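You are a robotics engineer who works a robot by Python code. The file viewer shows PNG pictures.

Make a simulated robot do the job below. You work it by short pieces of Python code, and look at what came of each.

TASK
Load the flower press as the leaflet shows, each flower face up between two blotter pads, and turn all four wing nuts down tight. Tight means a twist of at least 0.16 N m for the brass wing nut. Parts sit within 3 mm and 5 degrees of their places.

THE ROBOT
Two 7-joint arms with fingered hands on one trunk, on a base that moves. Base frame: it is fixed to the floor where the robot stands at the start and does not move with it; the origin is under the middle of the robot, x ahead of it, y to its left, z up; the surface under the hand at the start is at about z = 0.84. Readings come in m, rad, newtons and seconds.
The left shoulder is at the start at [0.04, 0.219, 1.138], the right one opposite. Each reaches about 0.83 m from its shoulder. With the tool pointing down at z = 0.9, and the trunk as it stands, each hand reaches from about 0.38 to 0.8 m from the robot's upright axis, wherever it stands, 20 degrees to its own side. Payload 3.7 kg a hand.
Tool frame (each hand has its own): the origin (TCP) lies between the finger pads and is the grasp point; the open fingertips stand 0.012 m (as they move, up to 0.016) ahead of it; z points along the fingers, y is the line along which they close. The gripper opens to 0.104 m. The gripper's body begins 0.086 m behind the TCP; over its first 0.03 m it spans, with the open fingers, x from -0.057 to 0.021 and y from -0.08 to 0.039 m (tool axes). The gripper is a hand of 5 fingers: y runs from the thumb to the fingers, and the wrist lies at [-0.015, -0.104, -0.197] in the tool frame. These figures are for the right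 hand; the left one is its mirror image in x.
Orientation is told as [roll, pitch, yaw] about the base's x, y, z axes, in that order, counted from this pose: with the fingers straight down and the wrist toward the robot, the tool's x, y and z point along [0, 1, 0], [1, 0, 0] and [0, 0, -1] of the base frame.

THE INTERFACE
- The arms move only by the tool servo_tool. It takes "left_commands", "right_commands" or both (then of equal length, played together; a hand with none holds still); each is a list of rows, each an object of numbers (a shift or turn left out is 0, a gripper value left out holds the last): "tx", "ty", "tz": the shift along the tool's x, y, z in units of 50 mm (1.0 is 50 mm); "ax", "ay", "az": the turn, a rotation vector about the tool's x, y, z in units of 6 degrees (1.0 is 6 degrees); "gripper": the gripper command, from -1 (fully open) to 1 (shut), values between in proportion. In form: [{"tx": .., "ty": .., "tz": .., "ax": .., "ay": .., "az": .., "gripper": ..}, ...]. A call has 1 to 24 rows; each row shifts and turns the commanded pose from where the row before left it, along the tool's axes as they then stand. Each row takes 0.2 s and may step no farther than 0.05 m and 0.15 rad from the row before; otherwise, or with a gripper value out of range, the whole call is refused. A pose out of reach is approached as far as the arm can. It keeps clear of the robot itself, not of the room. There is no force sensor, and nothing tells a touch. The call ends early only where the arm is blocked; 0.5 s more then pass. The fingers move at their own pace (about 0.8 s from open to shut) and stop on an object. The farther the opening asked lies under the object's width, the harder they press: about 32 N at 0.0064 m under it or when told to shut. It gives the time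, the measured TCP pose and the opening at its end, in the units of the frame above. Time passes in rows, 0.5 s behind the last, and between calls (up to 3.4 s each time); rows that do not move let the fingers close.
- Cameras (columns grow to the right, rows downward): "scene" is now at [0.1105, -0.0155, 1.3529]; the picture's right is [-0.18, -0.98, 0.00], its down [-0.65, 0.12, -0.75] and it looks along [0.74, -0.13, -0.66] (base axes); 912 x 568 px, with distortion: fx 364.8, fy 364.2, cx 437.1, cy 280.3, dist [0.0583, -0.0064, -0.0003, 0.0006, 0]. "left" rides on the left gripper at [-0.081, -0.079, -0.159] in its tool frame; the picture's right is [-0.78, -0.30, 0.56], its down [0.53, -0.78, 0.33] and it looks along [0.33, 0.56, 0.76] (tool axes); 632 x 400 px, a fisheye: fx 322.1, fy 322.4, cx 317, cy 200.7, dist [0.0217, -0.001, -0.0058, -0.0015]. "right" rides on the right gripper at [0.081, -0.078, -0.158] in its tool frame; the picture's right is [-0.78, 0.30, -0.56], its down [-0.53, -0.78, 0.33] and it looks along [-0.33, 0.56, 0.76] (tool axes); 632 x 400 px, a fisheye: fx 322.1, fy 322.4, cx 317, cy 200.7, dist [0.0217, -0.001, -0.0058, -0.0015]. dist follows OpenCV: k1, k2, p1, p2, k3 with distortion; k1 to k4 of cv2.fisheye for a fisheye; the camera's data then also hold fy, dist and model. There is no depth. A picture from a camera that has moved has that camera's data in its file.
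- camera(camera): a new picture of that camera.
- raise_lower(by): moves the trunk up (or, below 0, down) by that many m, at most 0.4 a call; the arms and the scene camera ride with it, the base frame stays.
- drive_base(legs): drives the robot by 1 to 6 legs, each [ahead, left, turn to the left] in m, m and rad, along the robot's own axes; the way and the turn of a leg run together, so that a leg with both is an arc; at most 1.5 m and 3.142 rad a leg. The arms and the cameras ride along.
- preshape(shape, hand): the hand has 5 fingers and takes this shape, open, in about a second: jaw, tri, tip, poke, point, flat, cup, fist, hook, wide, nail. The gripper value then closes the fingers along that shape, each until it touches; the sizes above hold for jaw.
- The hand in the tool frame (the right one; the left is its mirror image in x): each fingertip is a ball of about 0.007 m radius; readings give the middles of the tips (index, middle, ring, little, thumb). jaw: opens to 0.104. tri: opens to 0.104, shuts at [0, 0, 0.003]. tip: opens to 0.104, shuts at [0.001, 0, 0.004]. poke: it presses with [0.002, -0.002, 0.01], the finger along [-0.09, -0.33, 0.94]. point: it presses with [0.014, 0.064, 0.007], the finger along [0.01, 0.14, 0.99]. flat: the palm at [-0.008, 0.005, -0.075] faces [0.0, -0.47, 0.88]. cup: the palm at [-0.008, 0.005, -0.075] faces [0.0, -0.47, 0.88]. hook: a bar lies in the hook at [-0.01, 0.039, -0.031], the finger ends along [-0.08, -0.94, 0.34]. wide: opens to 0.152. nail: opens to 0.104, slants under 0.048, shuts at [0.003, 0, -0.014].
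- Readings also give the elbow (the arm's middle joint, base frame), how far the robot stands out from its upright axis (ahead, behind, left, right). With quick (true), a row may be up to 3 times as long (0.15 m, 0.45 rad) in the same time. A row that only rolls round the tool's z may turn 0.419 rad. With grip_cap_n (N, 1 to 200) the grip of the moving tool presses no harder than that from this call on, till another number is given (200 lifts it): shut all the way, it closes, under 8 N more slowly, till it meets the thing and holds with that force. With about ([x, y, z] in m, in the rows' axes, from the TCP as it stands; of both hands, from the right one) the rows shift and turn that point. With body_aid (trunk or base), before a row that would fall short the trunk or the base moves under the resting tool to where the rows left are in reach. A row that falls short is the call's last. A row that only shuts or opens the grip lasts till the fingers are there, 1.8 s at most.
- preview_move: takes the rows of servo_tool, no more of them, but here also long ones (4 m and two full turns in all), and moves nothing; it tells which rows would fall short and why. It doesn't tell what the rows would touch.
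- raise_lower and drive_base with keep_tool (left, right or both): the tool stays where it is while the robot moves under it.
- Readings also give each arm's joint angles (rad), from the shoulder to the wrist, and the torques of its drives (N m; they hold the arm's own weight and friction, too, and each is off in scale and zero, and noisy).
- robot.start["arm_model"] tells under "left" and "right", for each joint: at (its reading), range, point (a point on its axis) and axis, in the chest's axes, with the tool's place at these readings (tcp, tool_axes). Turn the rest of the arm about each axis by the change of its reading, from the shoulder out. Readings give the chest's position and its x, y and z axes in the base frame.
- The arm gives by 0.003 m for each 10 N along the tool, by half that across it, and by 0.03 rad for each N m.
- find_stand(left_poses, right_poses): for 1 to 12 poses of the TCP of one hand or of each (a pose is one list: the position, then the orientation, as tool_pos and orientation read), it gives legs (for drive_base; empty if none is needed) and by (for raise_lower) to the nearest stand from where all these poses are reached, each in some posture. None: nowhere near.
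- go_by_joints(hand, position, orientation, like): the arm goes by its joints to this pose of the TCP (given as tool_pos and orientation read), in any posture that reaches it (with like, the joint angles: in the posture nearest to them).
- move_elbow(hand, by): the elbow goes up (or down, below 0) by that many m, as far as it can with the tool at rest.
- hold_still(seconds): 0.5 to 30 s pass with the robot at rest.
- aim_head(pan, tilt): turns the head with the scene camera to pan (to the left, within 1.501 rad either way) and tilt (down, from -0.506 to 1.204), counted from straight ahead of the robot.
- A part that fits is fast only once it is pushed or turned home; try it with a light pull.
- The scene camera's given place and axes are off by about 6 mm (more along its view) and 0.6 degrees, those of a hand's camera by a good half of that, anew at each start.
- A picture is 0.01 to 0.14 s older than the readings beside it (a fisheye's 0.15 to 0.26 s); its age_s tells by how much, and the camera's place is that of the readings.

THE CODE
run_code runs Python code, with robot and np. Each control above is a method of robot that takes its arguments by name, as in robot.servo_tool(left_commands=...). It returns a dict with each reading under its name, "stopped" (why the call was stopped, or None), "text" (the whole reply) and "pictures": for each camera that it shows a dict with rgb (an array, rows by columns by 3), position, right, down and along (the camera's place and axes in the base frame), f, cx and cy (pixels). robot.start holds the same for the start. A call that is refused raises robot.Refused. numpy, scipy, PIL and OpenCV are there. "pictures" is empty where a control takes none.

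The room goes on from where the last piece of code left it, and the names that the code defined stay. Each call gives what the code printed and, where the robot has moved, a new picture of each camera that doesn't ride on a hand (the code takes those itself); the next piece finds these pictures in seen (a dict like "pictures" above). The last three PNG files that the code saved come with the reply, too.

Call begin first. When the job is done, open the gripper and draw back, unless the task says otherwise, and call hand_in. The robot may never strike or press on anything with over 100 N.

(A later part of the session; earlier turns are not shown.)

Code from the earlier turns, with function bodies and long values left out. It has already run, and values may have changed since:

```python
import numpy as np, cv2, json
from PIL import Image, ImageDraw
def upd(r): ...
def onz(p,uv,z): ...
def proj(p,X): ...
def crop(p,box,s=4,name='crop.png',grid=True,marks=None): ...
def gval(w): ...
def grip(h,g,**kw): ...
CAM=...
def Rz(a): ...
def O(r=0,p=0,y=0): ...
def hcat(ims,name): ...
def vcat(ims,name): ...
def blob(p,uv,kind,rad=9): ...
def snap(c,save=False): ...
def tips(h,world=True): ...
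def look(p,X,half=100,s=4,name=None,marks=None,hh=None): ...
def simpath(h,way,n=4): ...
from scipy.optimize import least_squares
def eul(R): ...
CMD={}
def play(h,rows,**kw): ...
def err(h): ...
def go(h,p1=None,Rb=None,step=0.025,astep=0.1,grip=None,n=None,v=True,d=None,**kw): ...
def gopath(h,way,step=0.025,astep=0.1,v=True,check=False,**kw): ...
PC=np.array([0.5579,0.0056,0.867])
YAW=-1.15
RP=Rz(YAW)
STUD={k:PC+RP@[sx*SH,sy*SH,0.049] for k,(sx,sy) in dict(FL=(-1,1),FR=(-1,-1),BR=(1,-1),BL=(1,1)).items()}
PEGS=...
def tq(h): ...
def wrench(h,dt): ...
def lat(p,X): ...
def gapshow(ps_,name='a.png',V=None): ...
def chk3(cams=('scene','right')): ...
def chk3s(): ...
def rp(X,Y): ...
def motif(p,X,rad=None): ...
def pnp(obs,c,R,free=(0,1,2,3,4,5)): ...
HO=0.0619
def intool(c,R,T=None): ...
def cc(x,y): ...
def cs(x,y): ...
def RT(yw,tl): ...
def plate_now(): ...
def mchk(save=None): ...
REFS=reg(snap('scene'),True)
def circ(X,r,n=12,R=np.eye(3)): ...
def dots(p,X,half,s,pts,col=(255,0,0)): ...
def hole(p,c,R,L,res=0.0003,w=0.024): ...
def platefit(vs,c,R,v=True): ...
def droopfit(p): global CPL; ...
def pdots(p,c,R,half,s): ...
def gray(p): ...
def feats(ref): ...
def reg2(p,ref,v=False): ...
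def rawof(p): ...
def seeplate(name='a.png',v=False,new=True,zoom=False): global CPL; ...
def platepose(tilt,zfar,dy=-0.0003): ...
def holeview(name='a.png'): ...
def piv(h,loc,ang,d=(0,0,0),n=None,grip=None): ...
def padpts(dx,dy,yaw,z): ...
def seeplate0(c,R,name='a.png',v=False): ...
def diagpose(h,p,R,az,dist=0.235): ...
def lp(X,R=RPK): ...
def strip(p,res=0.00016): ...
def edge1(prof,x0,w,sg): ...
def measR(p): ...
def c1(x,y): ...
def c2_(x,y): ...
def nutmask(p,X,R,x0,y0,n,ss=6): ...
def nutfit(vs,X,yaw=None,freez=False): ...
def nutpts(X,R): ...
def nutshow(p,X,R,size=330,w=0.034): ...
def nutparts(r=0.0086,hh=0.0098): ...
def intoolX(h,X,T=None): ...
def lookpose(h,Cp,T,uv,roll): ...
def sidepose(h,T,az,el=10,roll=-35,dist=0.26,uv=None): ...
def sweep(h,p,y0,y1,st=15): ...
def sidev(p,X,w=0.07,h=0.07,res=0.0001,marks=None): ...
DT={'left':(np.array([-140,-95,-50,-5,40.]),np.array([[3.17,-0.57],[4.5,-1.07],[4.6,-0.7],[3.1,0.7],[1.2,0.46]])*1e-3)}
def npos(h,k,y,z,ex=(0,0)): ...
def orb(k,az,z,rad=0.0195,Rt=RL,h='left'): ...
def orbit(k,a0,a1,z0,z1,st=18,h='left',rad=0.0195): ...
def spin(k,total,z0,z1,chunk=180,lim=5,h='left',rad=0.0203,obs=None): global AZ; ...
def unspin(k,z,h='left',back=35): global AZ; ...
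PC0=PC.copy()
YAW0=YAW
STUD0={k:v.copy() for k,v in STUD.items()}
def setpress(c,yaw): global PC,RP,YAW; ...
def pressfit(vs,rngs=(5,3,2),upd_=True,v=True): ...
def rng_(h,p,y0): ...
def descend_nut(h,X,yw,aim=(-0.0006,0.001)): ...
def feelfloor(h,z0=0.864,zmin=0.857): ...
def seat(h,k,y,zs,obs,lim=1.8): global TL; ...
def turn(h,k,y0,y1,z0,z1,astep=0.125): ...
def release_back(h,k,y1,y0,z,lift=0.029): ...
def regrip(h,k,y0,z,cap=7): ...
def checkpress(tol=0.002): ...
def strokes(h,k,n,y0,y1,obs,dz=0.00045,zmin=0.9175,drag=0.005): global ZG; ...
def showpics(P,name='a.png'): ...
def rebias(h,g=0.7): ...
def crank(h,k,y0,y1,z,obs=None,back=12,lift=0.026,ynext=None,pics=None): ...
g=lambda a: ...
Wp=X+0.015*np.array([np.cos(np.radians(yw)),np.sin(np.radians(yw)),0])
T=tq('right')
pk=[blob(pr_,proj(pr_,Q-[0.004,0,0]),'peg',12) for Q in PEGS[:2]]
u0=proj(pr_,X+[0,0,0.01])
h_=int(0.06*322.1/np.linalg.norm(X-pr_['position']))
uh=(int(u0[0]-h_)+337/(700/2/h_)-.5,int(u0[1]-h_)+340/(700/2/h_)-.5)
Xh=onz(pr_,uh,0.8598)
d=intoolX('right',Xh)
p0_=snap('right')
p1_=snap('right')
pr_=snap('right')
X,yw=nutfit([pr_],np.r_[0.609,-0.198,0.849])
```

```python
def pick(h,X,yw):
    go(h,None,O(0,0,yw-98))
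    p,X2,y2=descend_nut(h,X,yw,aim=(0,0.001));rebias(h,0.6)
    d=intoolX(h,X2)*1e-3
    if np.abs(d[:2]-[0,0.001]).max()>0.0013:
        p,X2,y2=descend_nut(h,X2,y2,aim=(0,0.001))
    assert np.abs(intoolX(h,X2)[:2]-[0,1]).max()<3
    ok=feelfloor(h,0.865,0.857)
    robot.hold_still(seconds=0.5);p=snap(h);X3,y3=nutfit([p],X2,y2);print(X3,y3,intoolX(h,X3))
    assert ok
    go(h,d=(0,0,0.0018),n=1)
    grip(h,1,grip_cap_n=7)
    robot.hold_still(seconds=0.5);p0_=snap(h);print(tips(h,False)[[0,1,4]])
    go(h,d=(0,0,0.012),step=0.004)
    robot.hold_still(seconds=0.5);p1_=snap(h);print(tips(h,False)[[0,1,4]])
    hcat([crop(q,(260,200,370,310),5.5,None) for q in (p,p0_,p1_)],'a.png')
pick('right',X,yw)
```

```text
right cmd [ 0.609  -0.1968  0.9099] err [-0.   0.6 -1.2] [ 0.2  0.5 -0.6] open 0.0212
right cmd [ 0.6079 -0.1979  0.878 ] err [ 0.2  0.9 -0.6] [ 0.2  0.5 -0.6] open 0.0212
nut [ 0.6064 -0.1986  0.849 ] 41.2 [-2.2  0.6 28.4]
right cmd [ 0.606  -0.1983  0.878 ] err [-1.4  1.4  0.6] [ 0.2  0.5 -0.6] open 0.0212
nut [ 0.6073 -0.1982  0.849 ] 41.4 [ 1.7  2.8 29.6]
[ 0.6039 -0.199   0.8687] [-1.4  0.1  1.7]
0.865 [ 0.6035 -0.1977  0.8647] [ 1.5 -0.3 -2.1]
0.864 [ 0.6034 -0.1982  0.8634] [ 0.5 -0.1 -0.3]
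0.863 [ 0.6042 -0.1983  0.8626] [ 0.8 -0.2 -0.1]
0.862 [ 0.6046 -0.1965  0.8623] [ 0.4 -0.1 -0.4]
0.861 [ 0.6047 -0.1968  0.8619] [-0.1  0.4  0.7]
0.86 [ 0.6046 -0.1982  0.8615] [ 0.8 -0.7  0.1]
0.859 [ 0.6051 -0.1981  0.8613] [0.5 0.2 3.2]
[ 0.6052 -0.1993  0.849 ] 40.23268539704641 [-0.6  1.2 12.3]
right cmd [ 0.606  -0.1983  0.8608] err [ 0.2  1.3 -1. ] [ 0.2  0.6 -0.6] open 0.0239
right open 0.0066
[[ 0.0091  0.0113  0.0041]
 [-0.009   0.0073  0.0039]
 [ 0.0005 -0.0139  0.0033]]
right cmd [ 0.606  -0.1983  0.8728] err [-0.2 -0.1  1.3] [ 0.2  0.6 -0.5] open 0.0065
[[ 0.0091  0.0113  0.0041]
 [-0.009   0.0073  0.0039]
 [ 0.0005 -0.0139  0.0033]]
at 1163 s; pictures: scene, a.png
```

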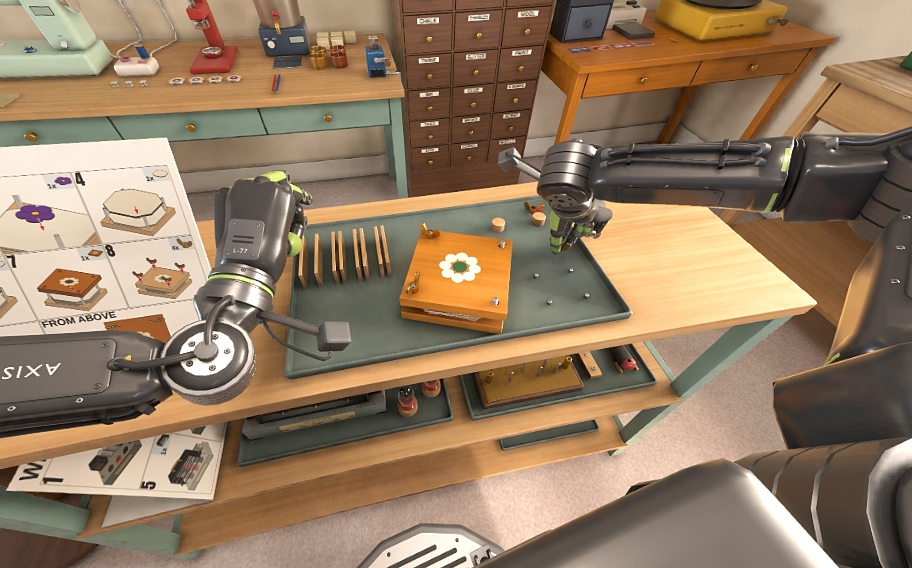

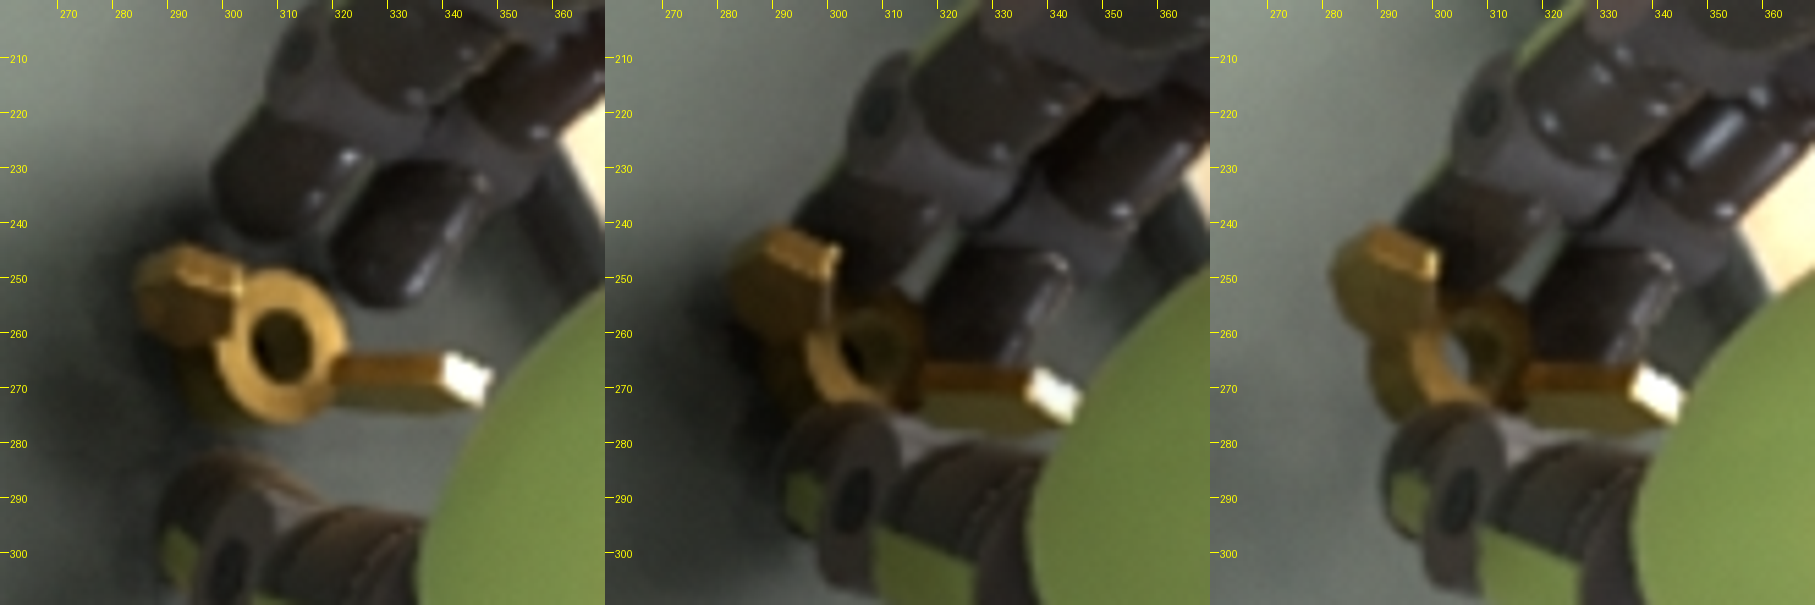

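```python
go('right',np.r_[CMD['right'][0][:2],0.965],step=0.012)
OBF=sidepose('left',STUD['FR']+[0,0,0.003],122,9,38,0.27);print(OBF[0],OBF[0]+OBF[1]@CAM['left'][0])
simpath('left',[OBF])
gopath('left',[(OBF[0]+[0.02,0.02,0.04],OBF[1]),OBF],step=0.02,check=True)
pB=np.r_[STUD['FR'][:2],0.948]
gopath('right',[((0.56,-0.12,0.965),O(0,0,0)),(pB+[0,0,0.015],O(0,0,60)),(pB,O(0,0,150))],step=0.02,astep=0.13,check=True);rebias('right',0.8)
go('right',pB)
print(sweep('right',pB-[0,0,0.028],150,-45))
upd(robot.hold_still(seconds=0.8));checkpress();pr_=snap('right');pl_=snap('left')
hcat([sidev(pl_,STUD['FR']+[0,0,0.005],0.06,0.06,0.0001),crop(pr_,(268,235,338,295),10,None,marks=proj(pr_,[STUD['FR']]))],'a.png')
```

```text
right cmd [ 0.606  -0.1983  0.965 ] err [ 0.8 -0.3  1.2] [ 0.1  0.6 -0.6] open 0.0062
[0.5216 0.1297 0.9837] [0.3411 0.2003 0.9615]
[0.5216 0.1297 0.9837] z [ 0.68 -0.63 -0.38] [ 1.47  0.55 -2.09  2.07 -1.13 -0.96  2.27] err 0.0000 elbow [0.34 0.56 1.1 ] wrist [0.38 0.3  0.96]
left cmd [0.5216 0.1297 0.9837] err [ 4.  -2.9 -0.9] [-0.2  0.   0.1] open 0.0004
right cmd [ 0.4824 -0.0258  0.948 ] err [0.3 2.9 1.2] [-0.2  0.8 -0.4] open 0.0063
right cmd [ 0.4824 -0.0258  0.948 ] err [ 0.5 -0.7 -0.3] [-0.2  0.7 -0.5] open 0.0064
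every row is in reach
press [6.  0.8] dyaw -22.06 n 28 1 res 0.03
at 1175 s; pictures: scene, a.png
```

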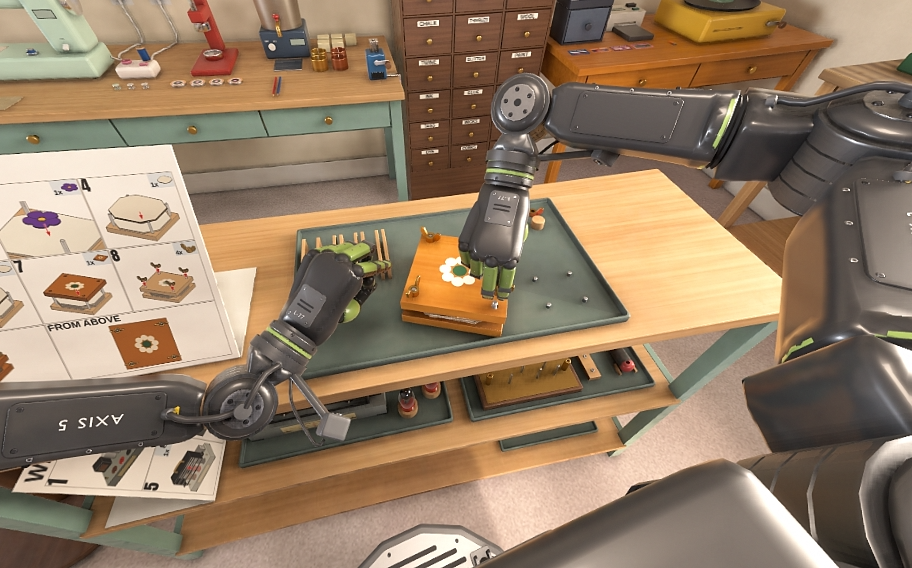

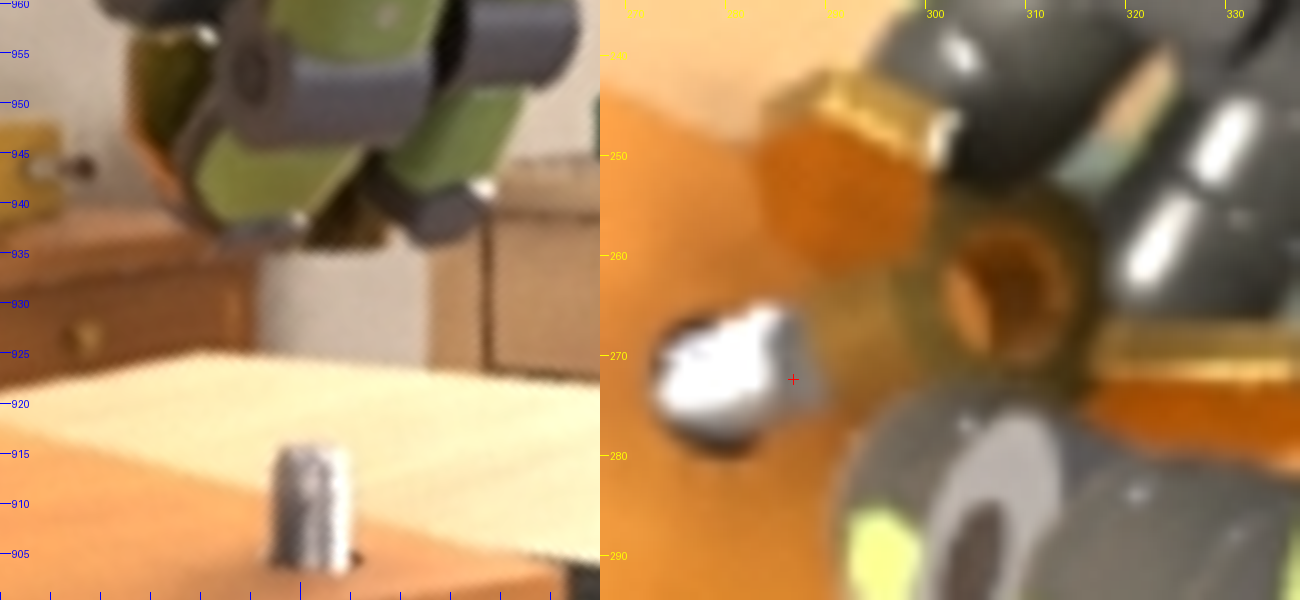

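```python
d=(onz(pr_,(307.8,263.8),0.9471)-onz(pr_,(288.7,269.5),0.9163))[:2];rv=np.array([np.cos(np.radians(212)),np.sin(np.radians(212))])
print(d*1000,'right',d@rv*1000, intoolX('right',onz(pr_,(307.8,263.8),0.9471)))
d=d+0.5*rv*(-0.0007-d@rv);print(d*1000)
```

```text
[ 1.7066 -4.2851] right 0.8234919786378311 [ 2.  -0.4  0.6]
[ 2.3526 -3.8814]
at 1175 s; pictures: none, as the robot has not moved
```

```python
go('right',d=np.r_[-d,0.003],step=0.003)
upd(robot.hold_still(seconds=0.8));pr_=snap('right');pl_=snap('left')
hcat([sidev(pl_,STUD['FR']+[0,0,0.005],0.06,0.06,0.0001),crop(pr_,(268,235,338,295),10,None,marks=proj(pr_,[STUD['FR']]))],'a.png')
```

```text
right cmd [ 0.48  -0.022  0.951] err [ 0.9 -1.   0.4] [ 0.2  0.6 -0.6] open 0.0063
at 1177 s; pictures: scene, a.png
```

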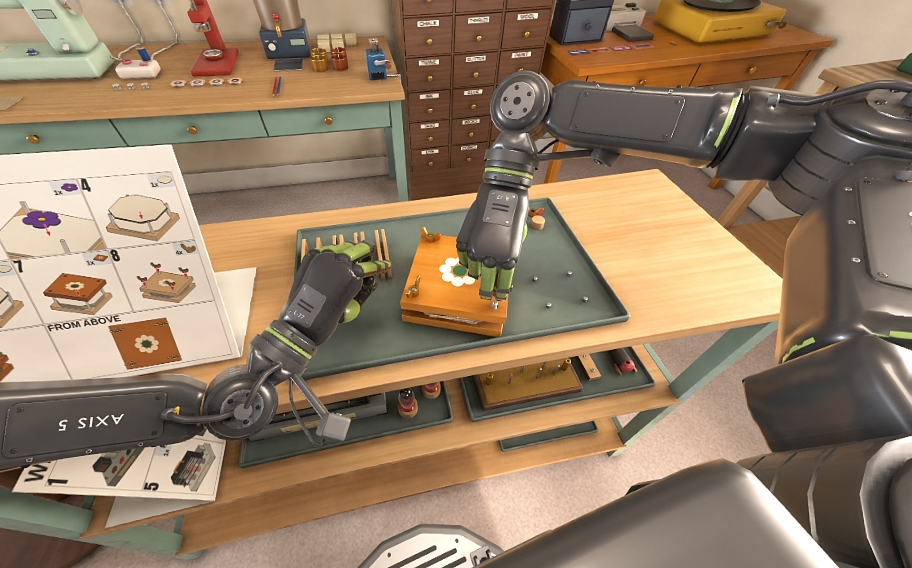

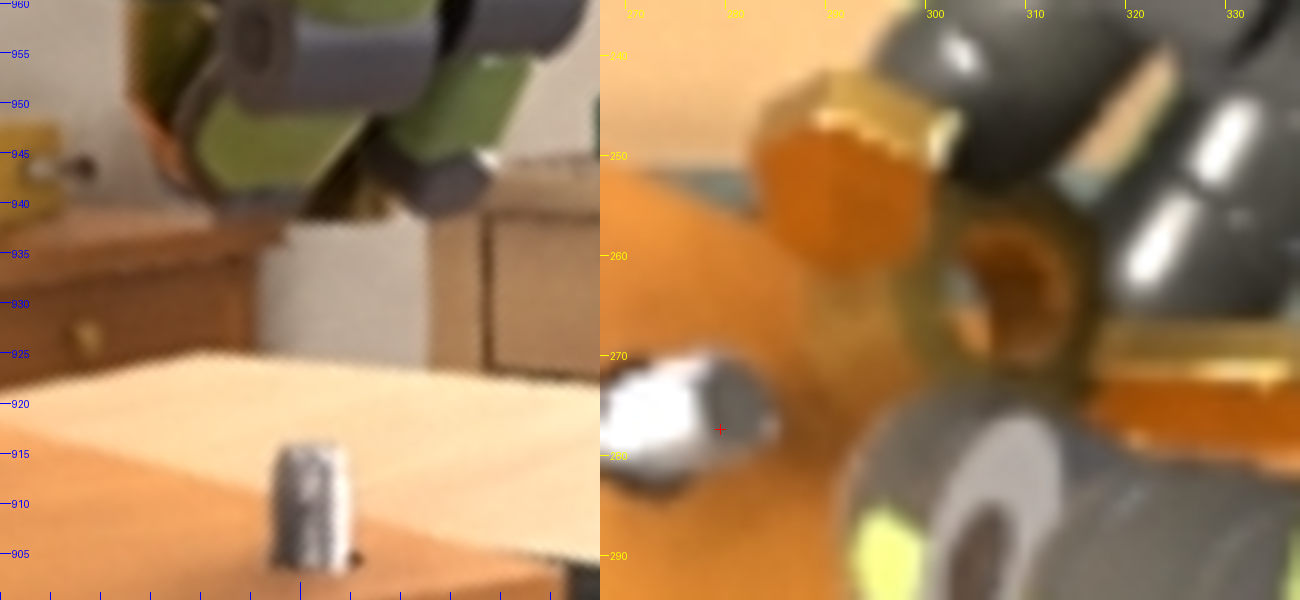

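```python
d=(onz(pr_,(307.8,263.8),0.950)-onz(pr_,(280.8,275.0),0.9163))[:2];print(d*1000,'right',d@rv*1000)
d=d+0.5*rv*(-0.0002-d@rv)
assert np.linalg.norm(d)<0.0025
Dst=STUD['FR'][:2]-(CMD['right'][0][:2]-d);print(Dst*1000)
e_=np.array([0.0015,-0.0003,0])
b_=Dst-(O(0,0,150)@e_)[:2];print('bias',b_*1000)
Y5=np.array([-35,10,55,100,150.])
DT['right']=(Y5,np.array([b_*w+(O(0,0,y)@e_)[:2]*w for y,w in zip(Y5,(0.5,0.5,0.6,0.8,1))]));print(DT['right'][1]*1000)
go('right',npos('right','FR',150,0.933),step=0.004)
ims=seat('right','FR',150,(0.9295,0.927,0.925,0.9235,0.9225,0.9215,0.9205),'left')
vcat([hcat(ims[:5],None),hcat(ims[5:]+[crop(snap('right'),(268,240,330,295),6,None)],None)],'a.png')
```

```text
[-1.4361  0.6606] right 0.8678511671311939
[ 1.3692 -2.9379]
bias [ 1.8594 -1.4888]
[[ 1.237  -0.044 ]
 [ 0.6517 -0.0319]
 [ 0.2752 -0.5245]
 [ 0.3474 -1.6358]
 [ 1.3692 -2.9379]]
right cmd [ 0.481  -0.0229  0.933 ] err [ 1.2 -0.4 -1. ] [ 0.1  0.7 -0.6] open 0.0063
0.9295 [ 0.4 -1.1  0.7] [-0.2 -0.2  0.3]
0.927 [ 0.7 -1.4  1. ] [ 0.1 -0.2  0.1]
0.925 [-1.  -0.6  0.6] [ 0.  -0.4  0.3]
0.9235 [-1.1 -1.4  1.1] [-0.2  0.2  0.2]
0.9225 [ 0.4 -0.2  0.3] [-0.5 -0.5  0.4]
0.9215 [0.4 0.  0.8] [-0.7 -1.5  3.2]
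at 1187 s; pictures: scene, a.png
```

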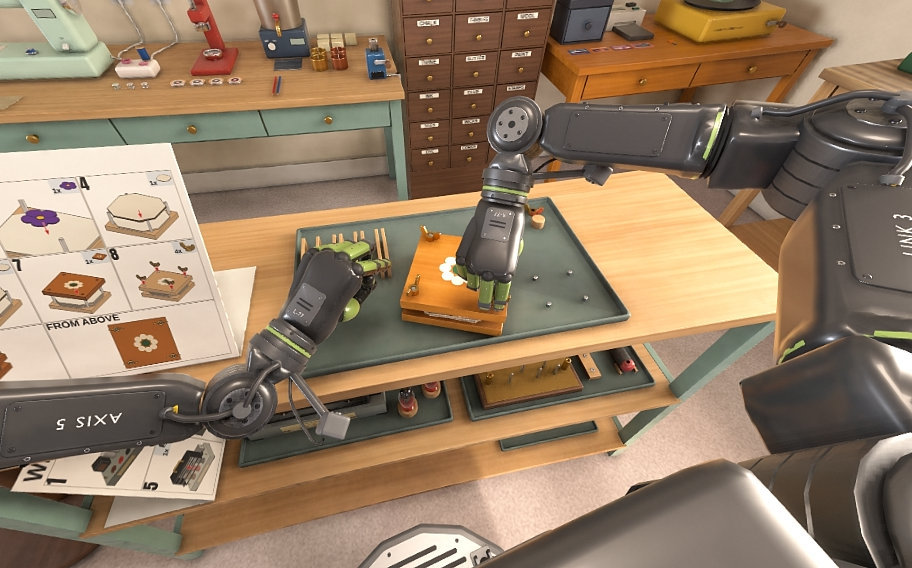

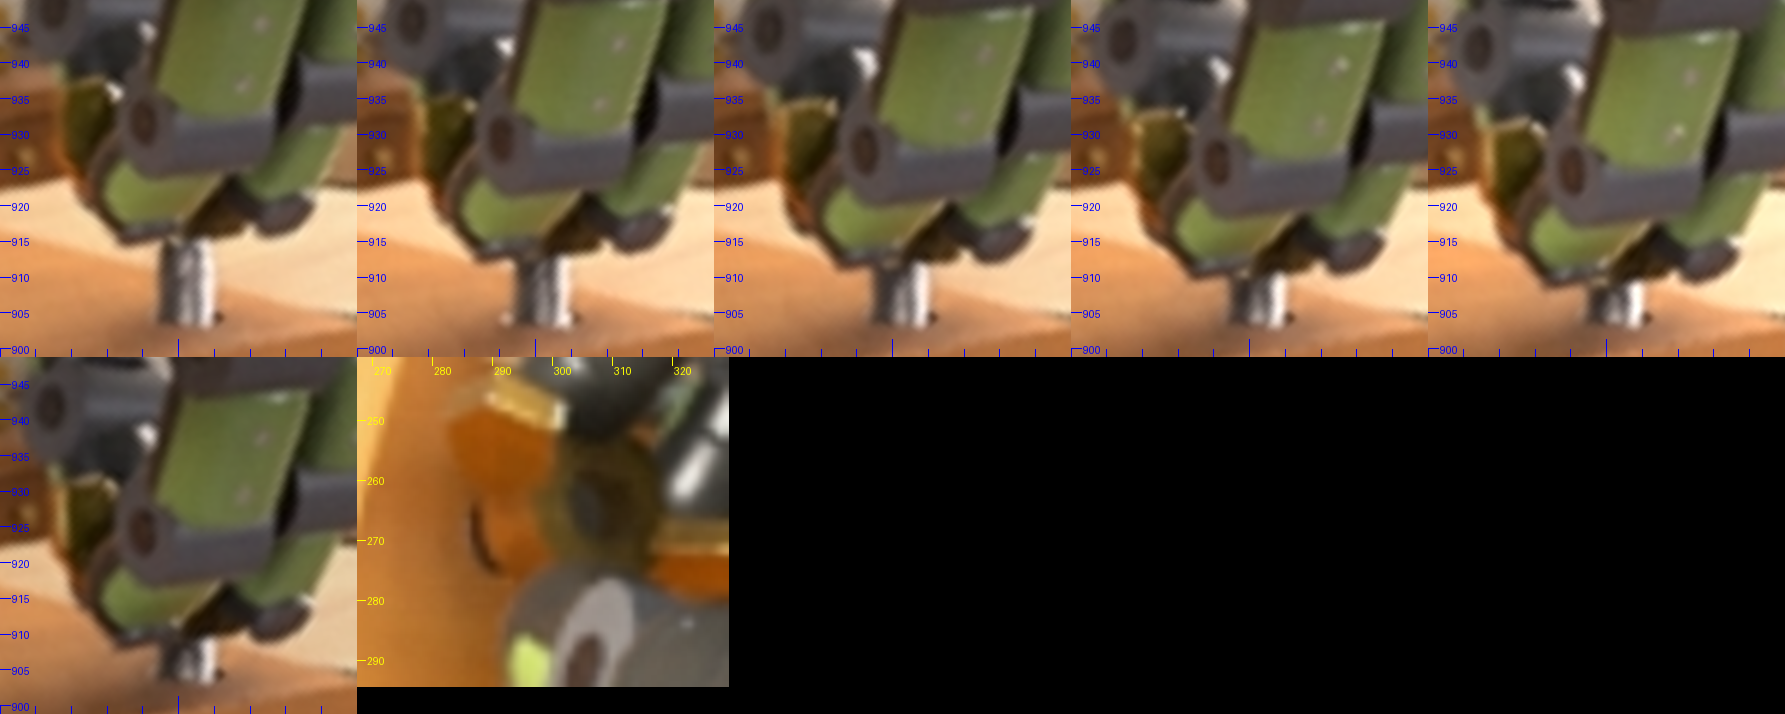

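```python
src='''
NB={}
def predict_drag(k,d,c2=0.075**2):
    n=10;c=PC.copy();yaw=YAW;L=RP.T@(STUD[k]-PC)
    for i in range(n):
        r=(Rz(yaw)@L)[:2];v=d[:2]/n;w=(r[0]*v[1]-r[1]*v[0])/(c2+r@r)
        c[:2]+=v-w*np.array([-r[1],r[0]]);yaw+=np.degrees(w)
    setpress(c,yaw)
def regrip(h,k,y0,z,cap=7):
    rebias(h,0.5);go(h,npos(h,k,y0,z+0.016),O(0,0,y0),step=0.008,v=False);rebias(h,0.5)
    T=tq(h);go(h,npos(h,k,y0,z),O(0,0,y0),step=0.008,v=False);F=wrench(h,tq(h)-T)
    if F[2]>3.8: raise RuntimeError('contact on the way down %s'%F)
    play(h,[{'gripper':1.0}],grip_cap_n=cap)
def strokes(h,k,n,y0,y1,obs,drag=0.0,first=False,tol=0.004):
    out=[]
    for i in range(n):
        z=max(NB[k]+0.0113,0.917)
        if not(first and i==0): regrip(h,k,y0,z)
        e0=err(h)[0];NB[k]-=0.000625
        z1=max(NB[k]+0.0113,0.917);turn(h,k,y0,y1,z,z1)
        e=err(h)[0];tp=tips(h,False)[[0,1,4]];robot.hold_still(seconds=0.5);pg=crop(snap(h),(275,228,353,290),4,None)
        d=(STUD0[k]-STUD[k])*[1,1,0];L=np.linalg.norm(d)
        if drag and L>0.002 and not(first and i==0):
            u=d/L;m=min(drag,L);go(h,d=u*(m+0.0015),step=0.002,v=False);predict_drag(k,u*m)
        release_back(h,k,y1,y0,z1)
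        robot.hold_still(seconds=0.5);print(i,e0,e,(tp*1000).round(0).astype(int).tolist(),end=' ')
        ok=checkpress(tol)
        out.append((sidev(snap(obs),STUD[k]-[0,0,0.003],0.05,0.04,0.00016),look(snap(h),STUD[k],39,4),pg))
        if not ok: print('press moved');break
    vcat([hcat([o[j] for o in out],None) for j in range(3)],'a.png')
'''
exec(src);open('lib.py','a').write(src)
NB['FR']=0.9102
strokes('right','FR',3,150,-35,'left',drag=0.008,first=True)
```

```text
0 [0.4 0.  0.8] [-0.8 -2.7  1.5] [[9, 10, 4], [-8, 7, 5], [-1, -15, 2]] press [5.2 1. ] dyaw -22.06 n 28 1 res 0.03
1 [ 0.8 -0.5  1.1] [-1.8 -0.3  0.7] [[10, 11, 4], [-9, 8, 4], [0, -13, 3]] press [ 7.8 -2.6] dyaw -19.66 n 27 1 res 0.04
2 [-0.2  0.  -1.3] [-1.7  1.4  0.1] [[8, 9, 3], [-9, 9, 4], [0, -16, 3]] press [10.  -5.2] dyaw -18.08 n 28 1 res 0.04
at 1241 s; pictures: scene, a.png
```

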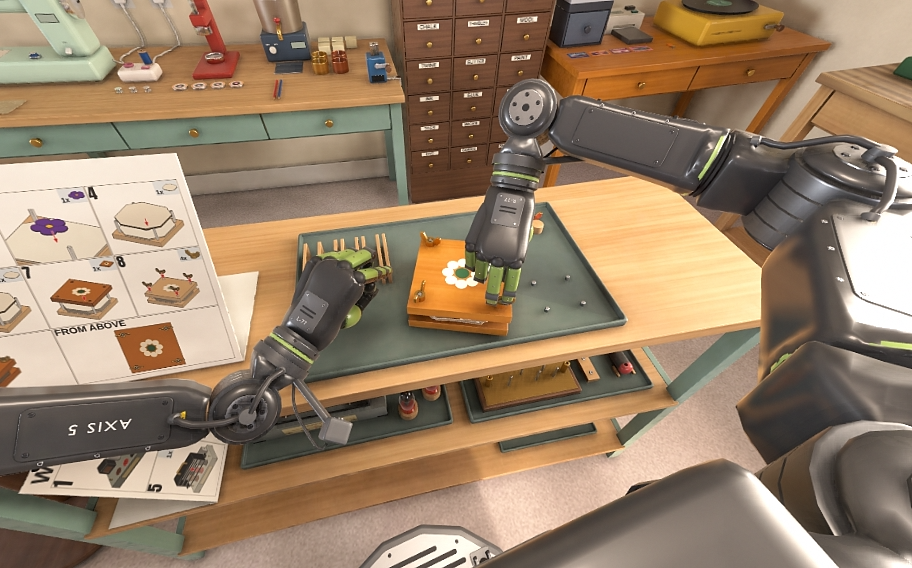

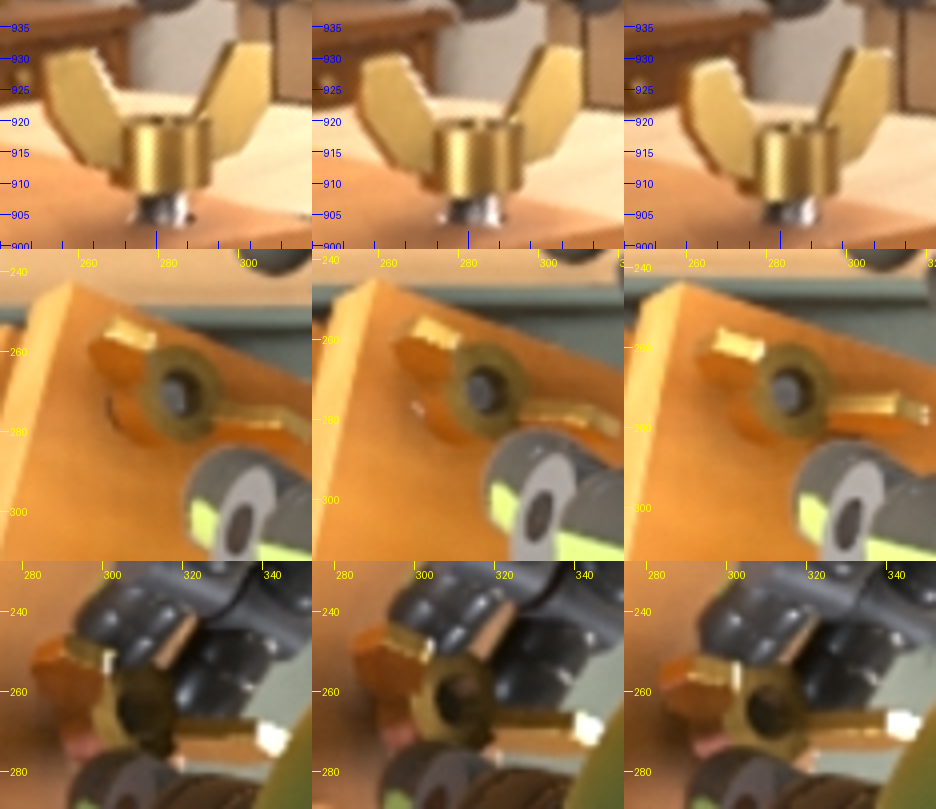

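```python
SG=dict(FL=(-1,1),FR=(-1,-1),BR=(1,-1),BL=(1,1))
def simdrag(c,yaw,k,d,c2=0.08**2,n=20):
    c=np.array(c[:2],float);L=np.array([SG[k][0]*HO,SG[k][1]*HO,0])
    for i in range(n):
        r=(Rz(yaw)@L)[:2];v=np.array(d[:2])/n;w=(r[0]*v[1]-r[1]*v[0])/(c2+r@r)
        c+=v-w*np.array([-r[1],r[0]]);yaw+=np.degrees(w)
    return c,yaw
def plandrag(ks):
    def res(x):
        c,y=PC,YAW
        for i,k in enumerate(ks): c,y=simdrag(c,y,k,x[2*i:2*i+2])
        return np.r_[(c-PC0[:2])*30,np.radians(y-YAW0)*0.0875*30,x]
    s=least_squares(res,np.zeros(2*len(ks)),x_scale=1e-3);return (s.x.reshape(-1,2)*1000).round(1),(s.fun[:3]/30*1000).round(1)
for ks in (['FR','BR'],['FR','BR','BL'],['FR','BR','FL'],['FR','BL'],['FR','BR','BL','FL']): print(ks,*plandrag(ks))
# check of the model on the last two drags
c,y=simdrag(PC0[:2]+[0.0052,0.001],YAW0-22.06,'FR',np.array([0.0058,-0.012]));print((c-PC0[:2])*1000,y-YAW0,(STUD['FR']-STUD0['FR'])*1000)
```

```text
['FR', 'BR'] [[ -0.8 -28.6]
 [  8.5  31.3]] [ 0.  -0.  -0.1]
['FR', 'BR', 'BL'] [[  1.6 -15.8]
 [  8.7  14.2]
 [-16.9  13. ]] [ 0. -0. -0.]
['FR', 'BR', 'FL'] [[  4.2 -14.3]
 [  9.5  16.7]
 [-20.   -5.5]] [ 0. -0. -0.]
['FR', 'BL'] [[  3.9 -14.9]
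 [-21.7  28.4]] [ 0.  -0.  -0.1]
['FR', 'BR', 'BL', 'FL'] [[  3.2 -10.6]
 [  7.8  10. ]
 [ -9.9  11. ]
 [-12.9  -5.3]] [ 0. -0. -0.]
[ 8.0437 -4.3745] -17.310072050510815 [-5.7428 17.3567  0.3   ]
at 1241 s; pictures: none, as the robot has not moved
```

```python
src='''
def strokes(h,k,n,y0,y1,obs,plan=None,first=False,tol=0.005,mx=0.008):
    out=[]
    for i in range(n):
        z=max(NB[k]+0.0113,0.917)
        if not(first and i==0): regrip(h,k,y0,z)
        e0=err(h)[0];NB[k]-=0.000625
        z1=max(NB[k]+0.0113,0.917);turn(h,k,y0,y1,z,z1)
        e=err(h)[0];tp=tips(h,False)[[0,1,4]];robot.hold_still(seconds=0.5);pg=crop(snap(h),(275,228,353,290),4,None)
        if plan and not(first and i==0):
            d=np.r_[plandrag(plan)[0][0]*1e-3,0];L=np.linalg.norm(d)
            if L>0.0015:
                u=d/L;m=min(mx,L);go(h,d=u*(m+0.0018),step=0.002,v=False);predict_drag(k,u*m,0.08**2)
        release_back(h,k,y1,y0,z1)
        robot.hold_still(seconds=0.5);print(i,e0,e,(tp*1000).round(0).astype(int).tolist(),end=' ')
        ok=checkpress(tol)
        out.append((sidev(snap(obs),STUD[k]-[0,0,0.003],0.05,0.04,0.00016),look(snap(h),STUD[k],39,4),pg))
        if not ok: print('press moved');break
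    vcat([hcat([o[j] for o in out],None) for j in range(3)],'a.png')
'''
exec(src);open('lib.py','a').write(src)
strokes('right','FR',4,150,-35,'left',plan=['FR','BR'])
```

```text
0 [ 0.4  0.1 -1.5] [-0.5  1.3 -0.9] [[8, 8, 4], [-8, 7, 3], [-2, -15, 3]] press [11.1 -5.3] dyaw -18.1 n 29 1 res 0.08
press moved
at 1260 s; pictures: scene, a.png
```

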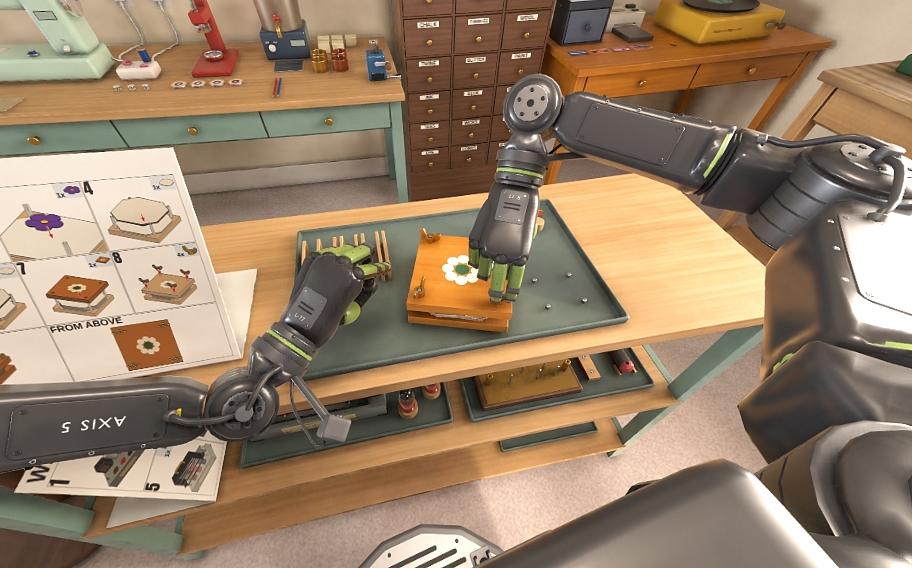

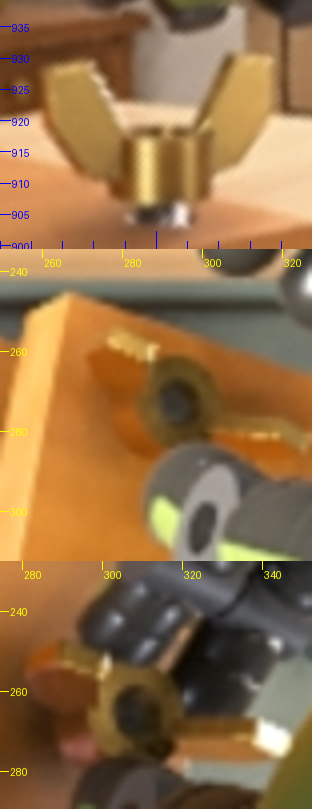

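```python
src='''
def strokes(h,k,n,y0,y1,obs,plan=None,first=False,tol=0.005,mx=0.008,cap=7):
    out=[]
    for i in range(n):
        z=max(NB[k]+0.0113,0.917)
        if not(first and i==0): regrip(h,k,y0,z,cap)
        e0=err(h)[0];NB[k]-=0.000625
        z1=max(NB[k]+0.0113,0.917);turn(h,k,y0,y1,z,z1)
        e=err(h)[0];tp=tips(h,False)[[0,1,4]]
        if plan and not(first and i==0):
            d=np.r_[plandrag(plan)[0][0]*1e-3,0];L=np.linalg.norm(d)
            if L>0.0015:
                play(h,[{'gripper':1.0}],grip_cap_n=18)
                u=d/L;m=min(mx,L);go(h,d=u*(m+0.0012),step=0.002,v=False);predict_drag(k,u*m,0.08**2)
        robot.hold_still(seconds=0.5);pg=crop(snap(h),(275,228,353,290),4,None)
        release_back(h,k,y1,y0,z1)
        robot.hold_still(seconds=0.5);print(i,e0,e,(tp*1000).round(0).astype(int).tolist(),end=' ')
        ok=checkpress(tol)
        out.append((sidev(snap(obs),STUD[k]-[0,0,0.003],0.05,0.04,0.00016),look(snap(h),STUD[k],39,4),pg))
        if not ok: print('press moved');break
    vcat([hcat([o[j] for o in out],None) for j in range(3)],'a.png')
'''
exec(src);open('lib.py','a').write(src)
strokes('right','FR',3,150,-35,'left',plan=['FR','BR'],cap=10,mx=0.009)
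```

```text
0 [-1.2  1.7  0.2] [-2.3 -0.4  1.1] [[8, 8, 4], [-9, 4, 2], [-2, -17, 3]] press [ 9.7 -7.2] dyaw -17.93 n 29 1 res 0.06
press moved
at 1281 s; pictures: scene, a.png
```

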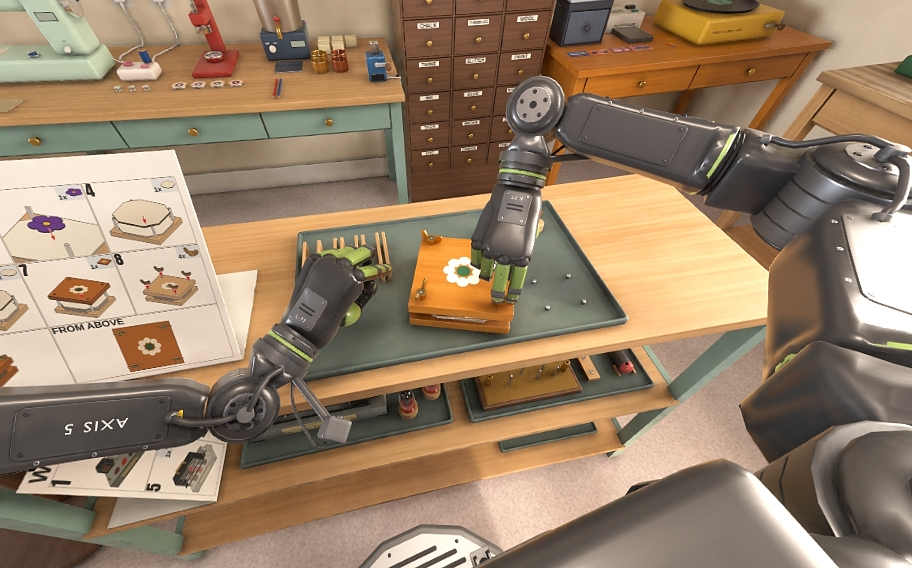

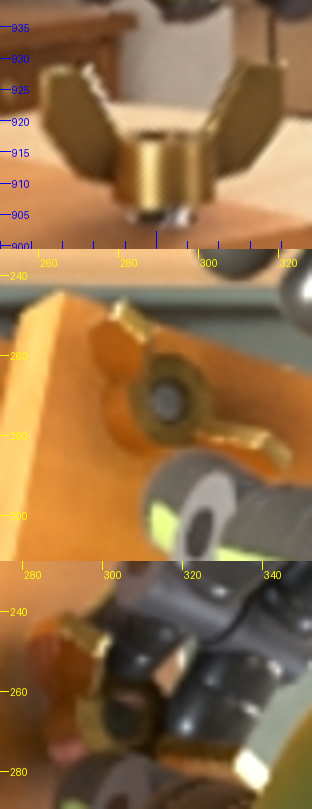

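```python
z=max(NB['FR']+0.0113,0.917);regrip('right','FR',135,z,12)
upd(robot.hold_still(seconds=0.6));T=tq('right');ims=[]
def pf():
    return pressfit([reg2(snap('scene'),REFS)])
pf();ims.append((sidev(snap('left'),STUD['FR']-[0,0,0.025],0.12,0.1,0.0003),crop(snap('right'),(265,228,365,290),4,None)));S0=STUD['FR'].copy()
for i in range(3):
    go('right',d=(0,-0.003,0),step=0.0015,v=False);upd(robot.hold_still(seconds=0.6));print(err('right')[0],wrench('right',tq('right')-T).round(1),(tips('right',False)[[0,1,4]]*1000).round(0).tolist(),end=' ');pf()
    ims.append((sidev(snap('left'),S0-[0,0,0.025],0.12,0.1,0.0003),crop(snap('right'),(265,228,365,290),4,None)))
showpics(ims)
```

```text
press [ 9.2 -7. ] dyaw -17.81 n 32 1 res 0.09
[-0.7  2.7 -0.8] [ 0.1  1.5 -0.4] [[8.0, 6.0, 6.0], [-8.0, 4.0, 3.0], [-1.0, -16.0, 3.0]] press [ 9.5 -8. ] dyaw -17.27 n 32 1 res 0.07
[-1.6 -0.3  0.5] [ 0.2 -1.2 -0.1] [[9.0, 6.0, 6.0], [-9.0, 5.0, 4.0], [-1.0, -14.0, 3.0]] press [ 8.8 -9. ] dyaw -16.49 n 30 1 res 0.08
[ 0.   3.1 -1.3] [ 1.9  2.3 -1.2] [[12.0, 5.0, 5.0], [-9.0, 5.0, 2.0], [-0.0, -14.0, 3.0]] press [ 8.8 -9.4] dyaw -16.41 n 30 1 res 0.09
at 1290 s; pictures: scene, a.png
```

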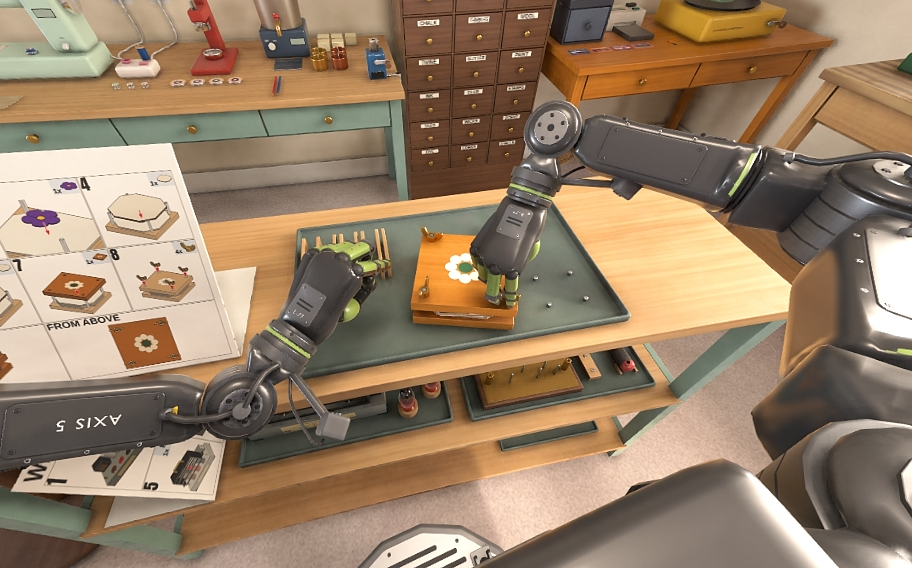

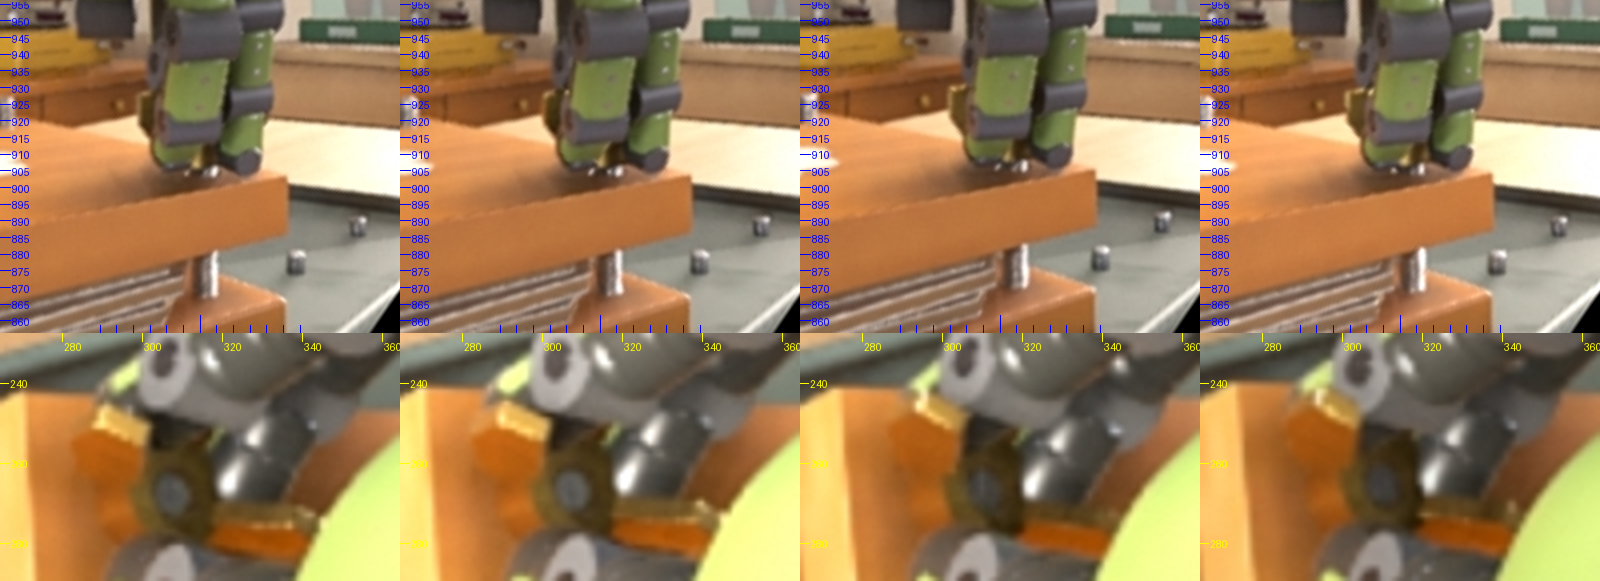

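```python
grip('right',gval(0.026),grip_cap_n=7)
go('right',npos('right','FR',135,z+0.001),step=0.003);rebias('right',0.5)
go('right',npos('right','FR',135,z),step=0.003)
grip('right',1,grip_cap_n=7)
strokes('right','FR',1,135,-40,'left',first=True)
print(NB)
```

```text
right open 0.0279
right cmd [ 0.4879 -0.0416  0.9194] err [-0.5  0.6  0.4] [ 0.   0.8 -0.8] open 0.0278
right cmd [ 0.4879 -0.0416  0.9184] err [-0.2  0.7  0.4] [ 0.   0.8 -0.8] open 0.0278
right open 0.0078
0 [-0.1  0.5  0.5] [-1.5  2.7 -2.4] [[9, 8, 4], [-9, 4, 3], [-1, -16, 3]] press [10.8 -5.9] dyaw -18.82 n 32 1 res 0.1
press moved
{'FR': 0.9064500000000001}
at 1309 s; pictures: scene, a.png
```

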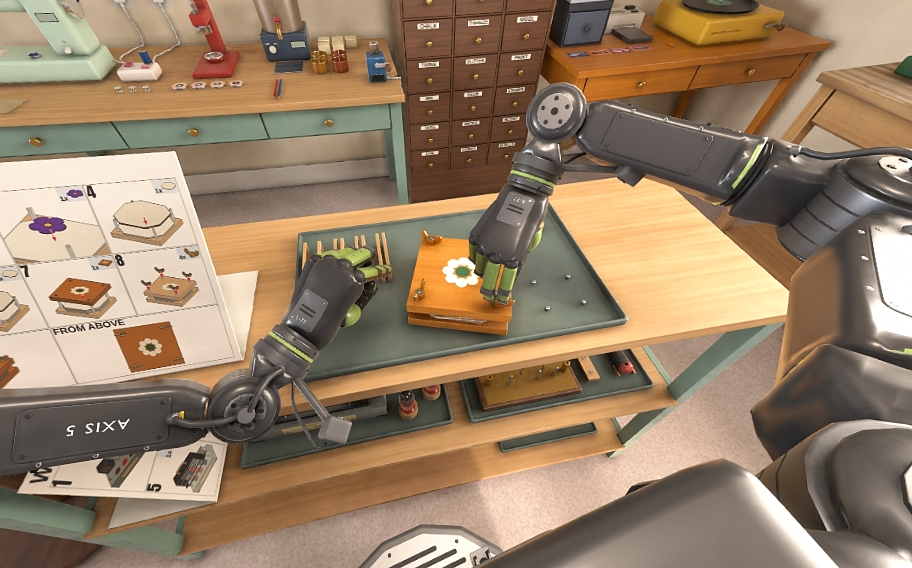

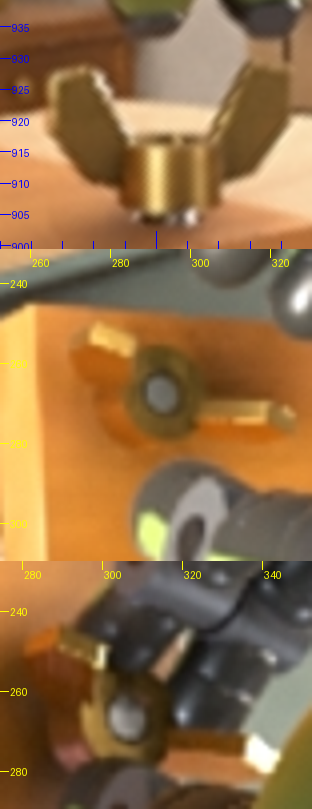

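```python
def setDT(h,e,b,ys=(-140,-95,-50,-5,40,85,130,175)):
    DT[h]=(np.array(ys,float),np.array([(O(0,0,y)@np.r_[e,0])[:2]*1e-3+np.array(b(y) if callable(b) else b)*1e-3 for y in ys]))
setDT('right',(1.5,-2.2),lambda y:(np.interp(y,[-40,140],[-1,0]),np.interp(y,[-40,140],[1.5,-0.5])))
strokes('right','FR',2,135,-45,'left',tol=0.007)
print(NB)
```

```text
0 [-0.7 -0.6 -1.3] [-0.6 -0.   1.4] [[9, 9, 5], [-10, 7, 3], [-1, -16, 4]] press [13.5 -5.1] dyaw -19.0 n 34 1 res 0.1
1 [-1.  -0.7  0.5] [0.7 1.8 1.1] [[7, 7, 4], [-8, 11, 5], [-1, -17, 4]] press [13.8 -5.5] dyaw -18.71 n 34 1 res 0.04
{'FR': 0.9052000000000001}
at 1347 s; pictures: scene, a.png
```

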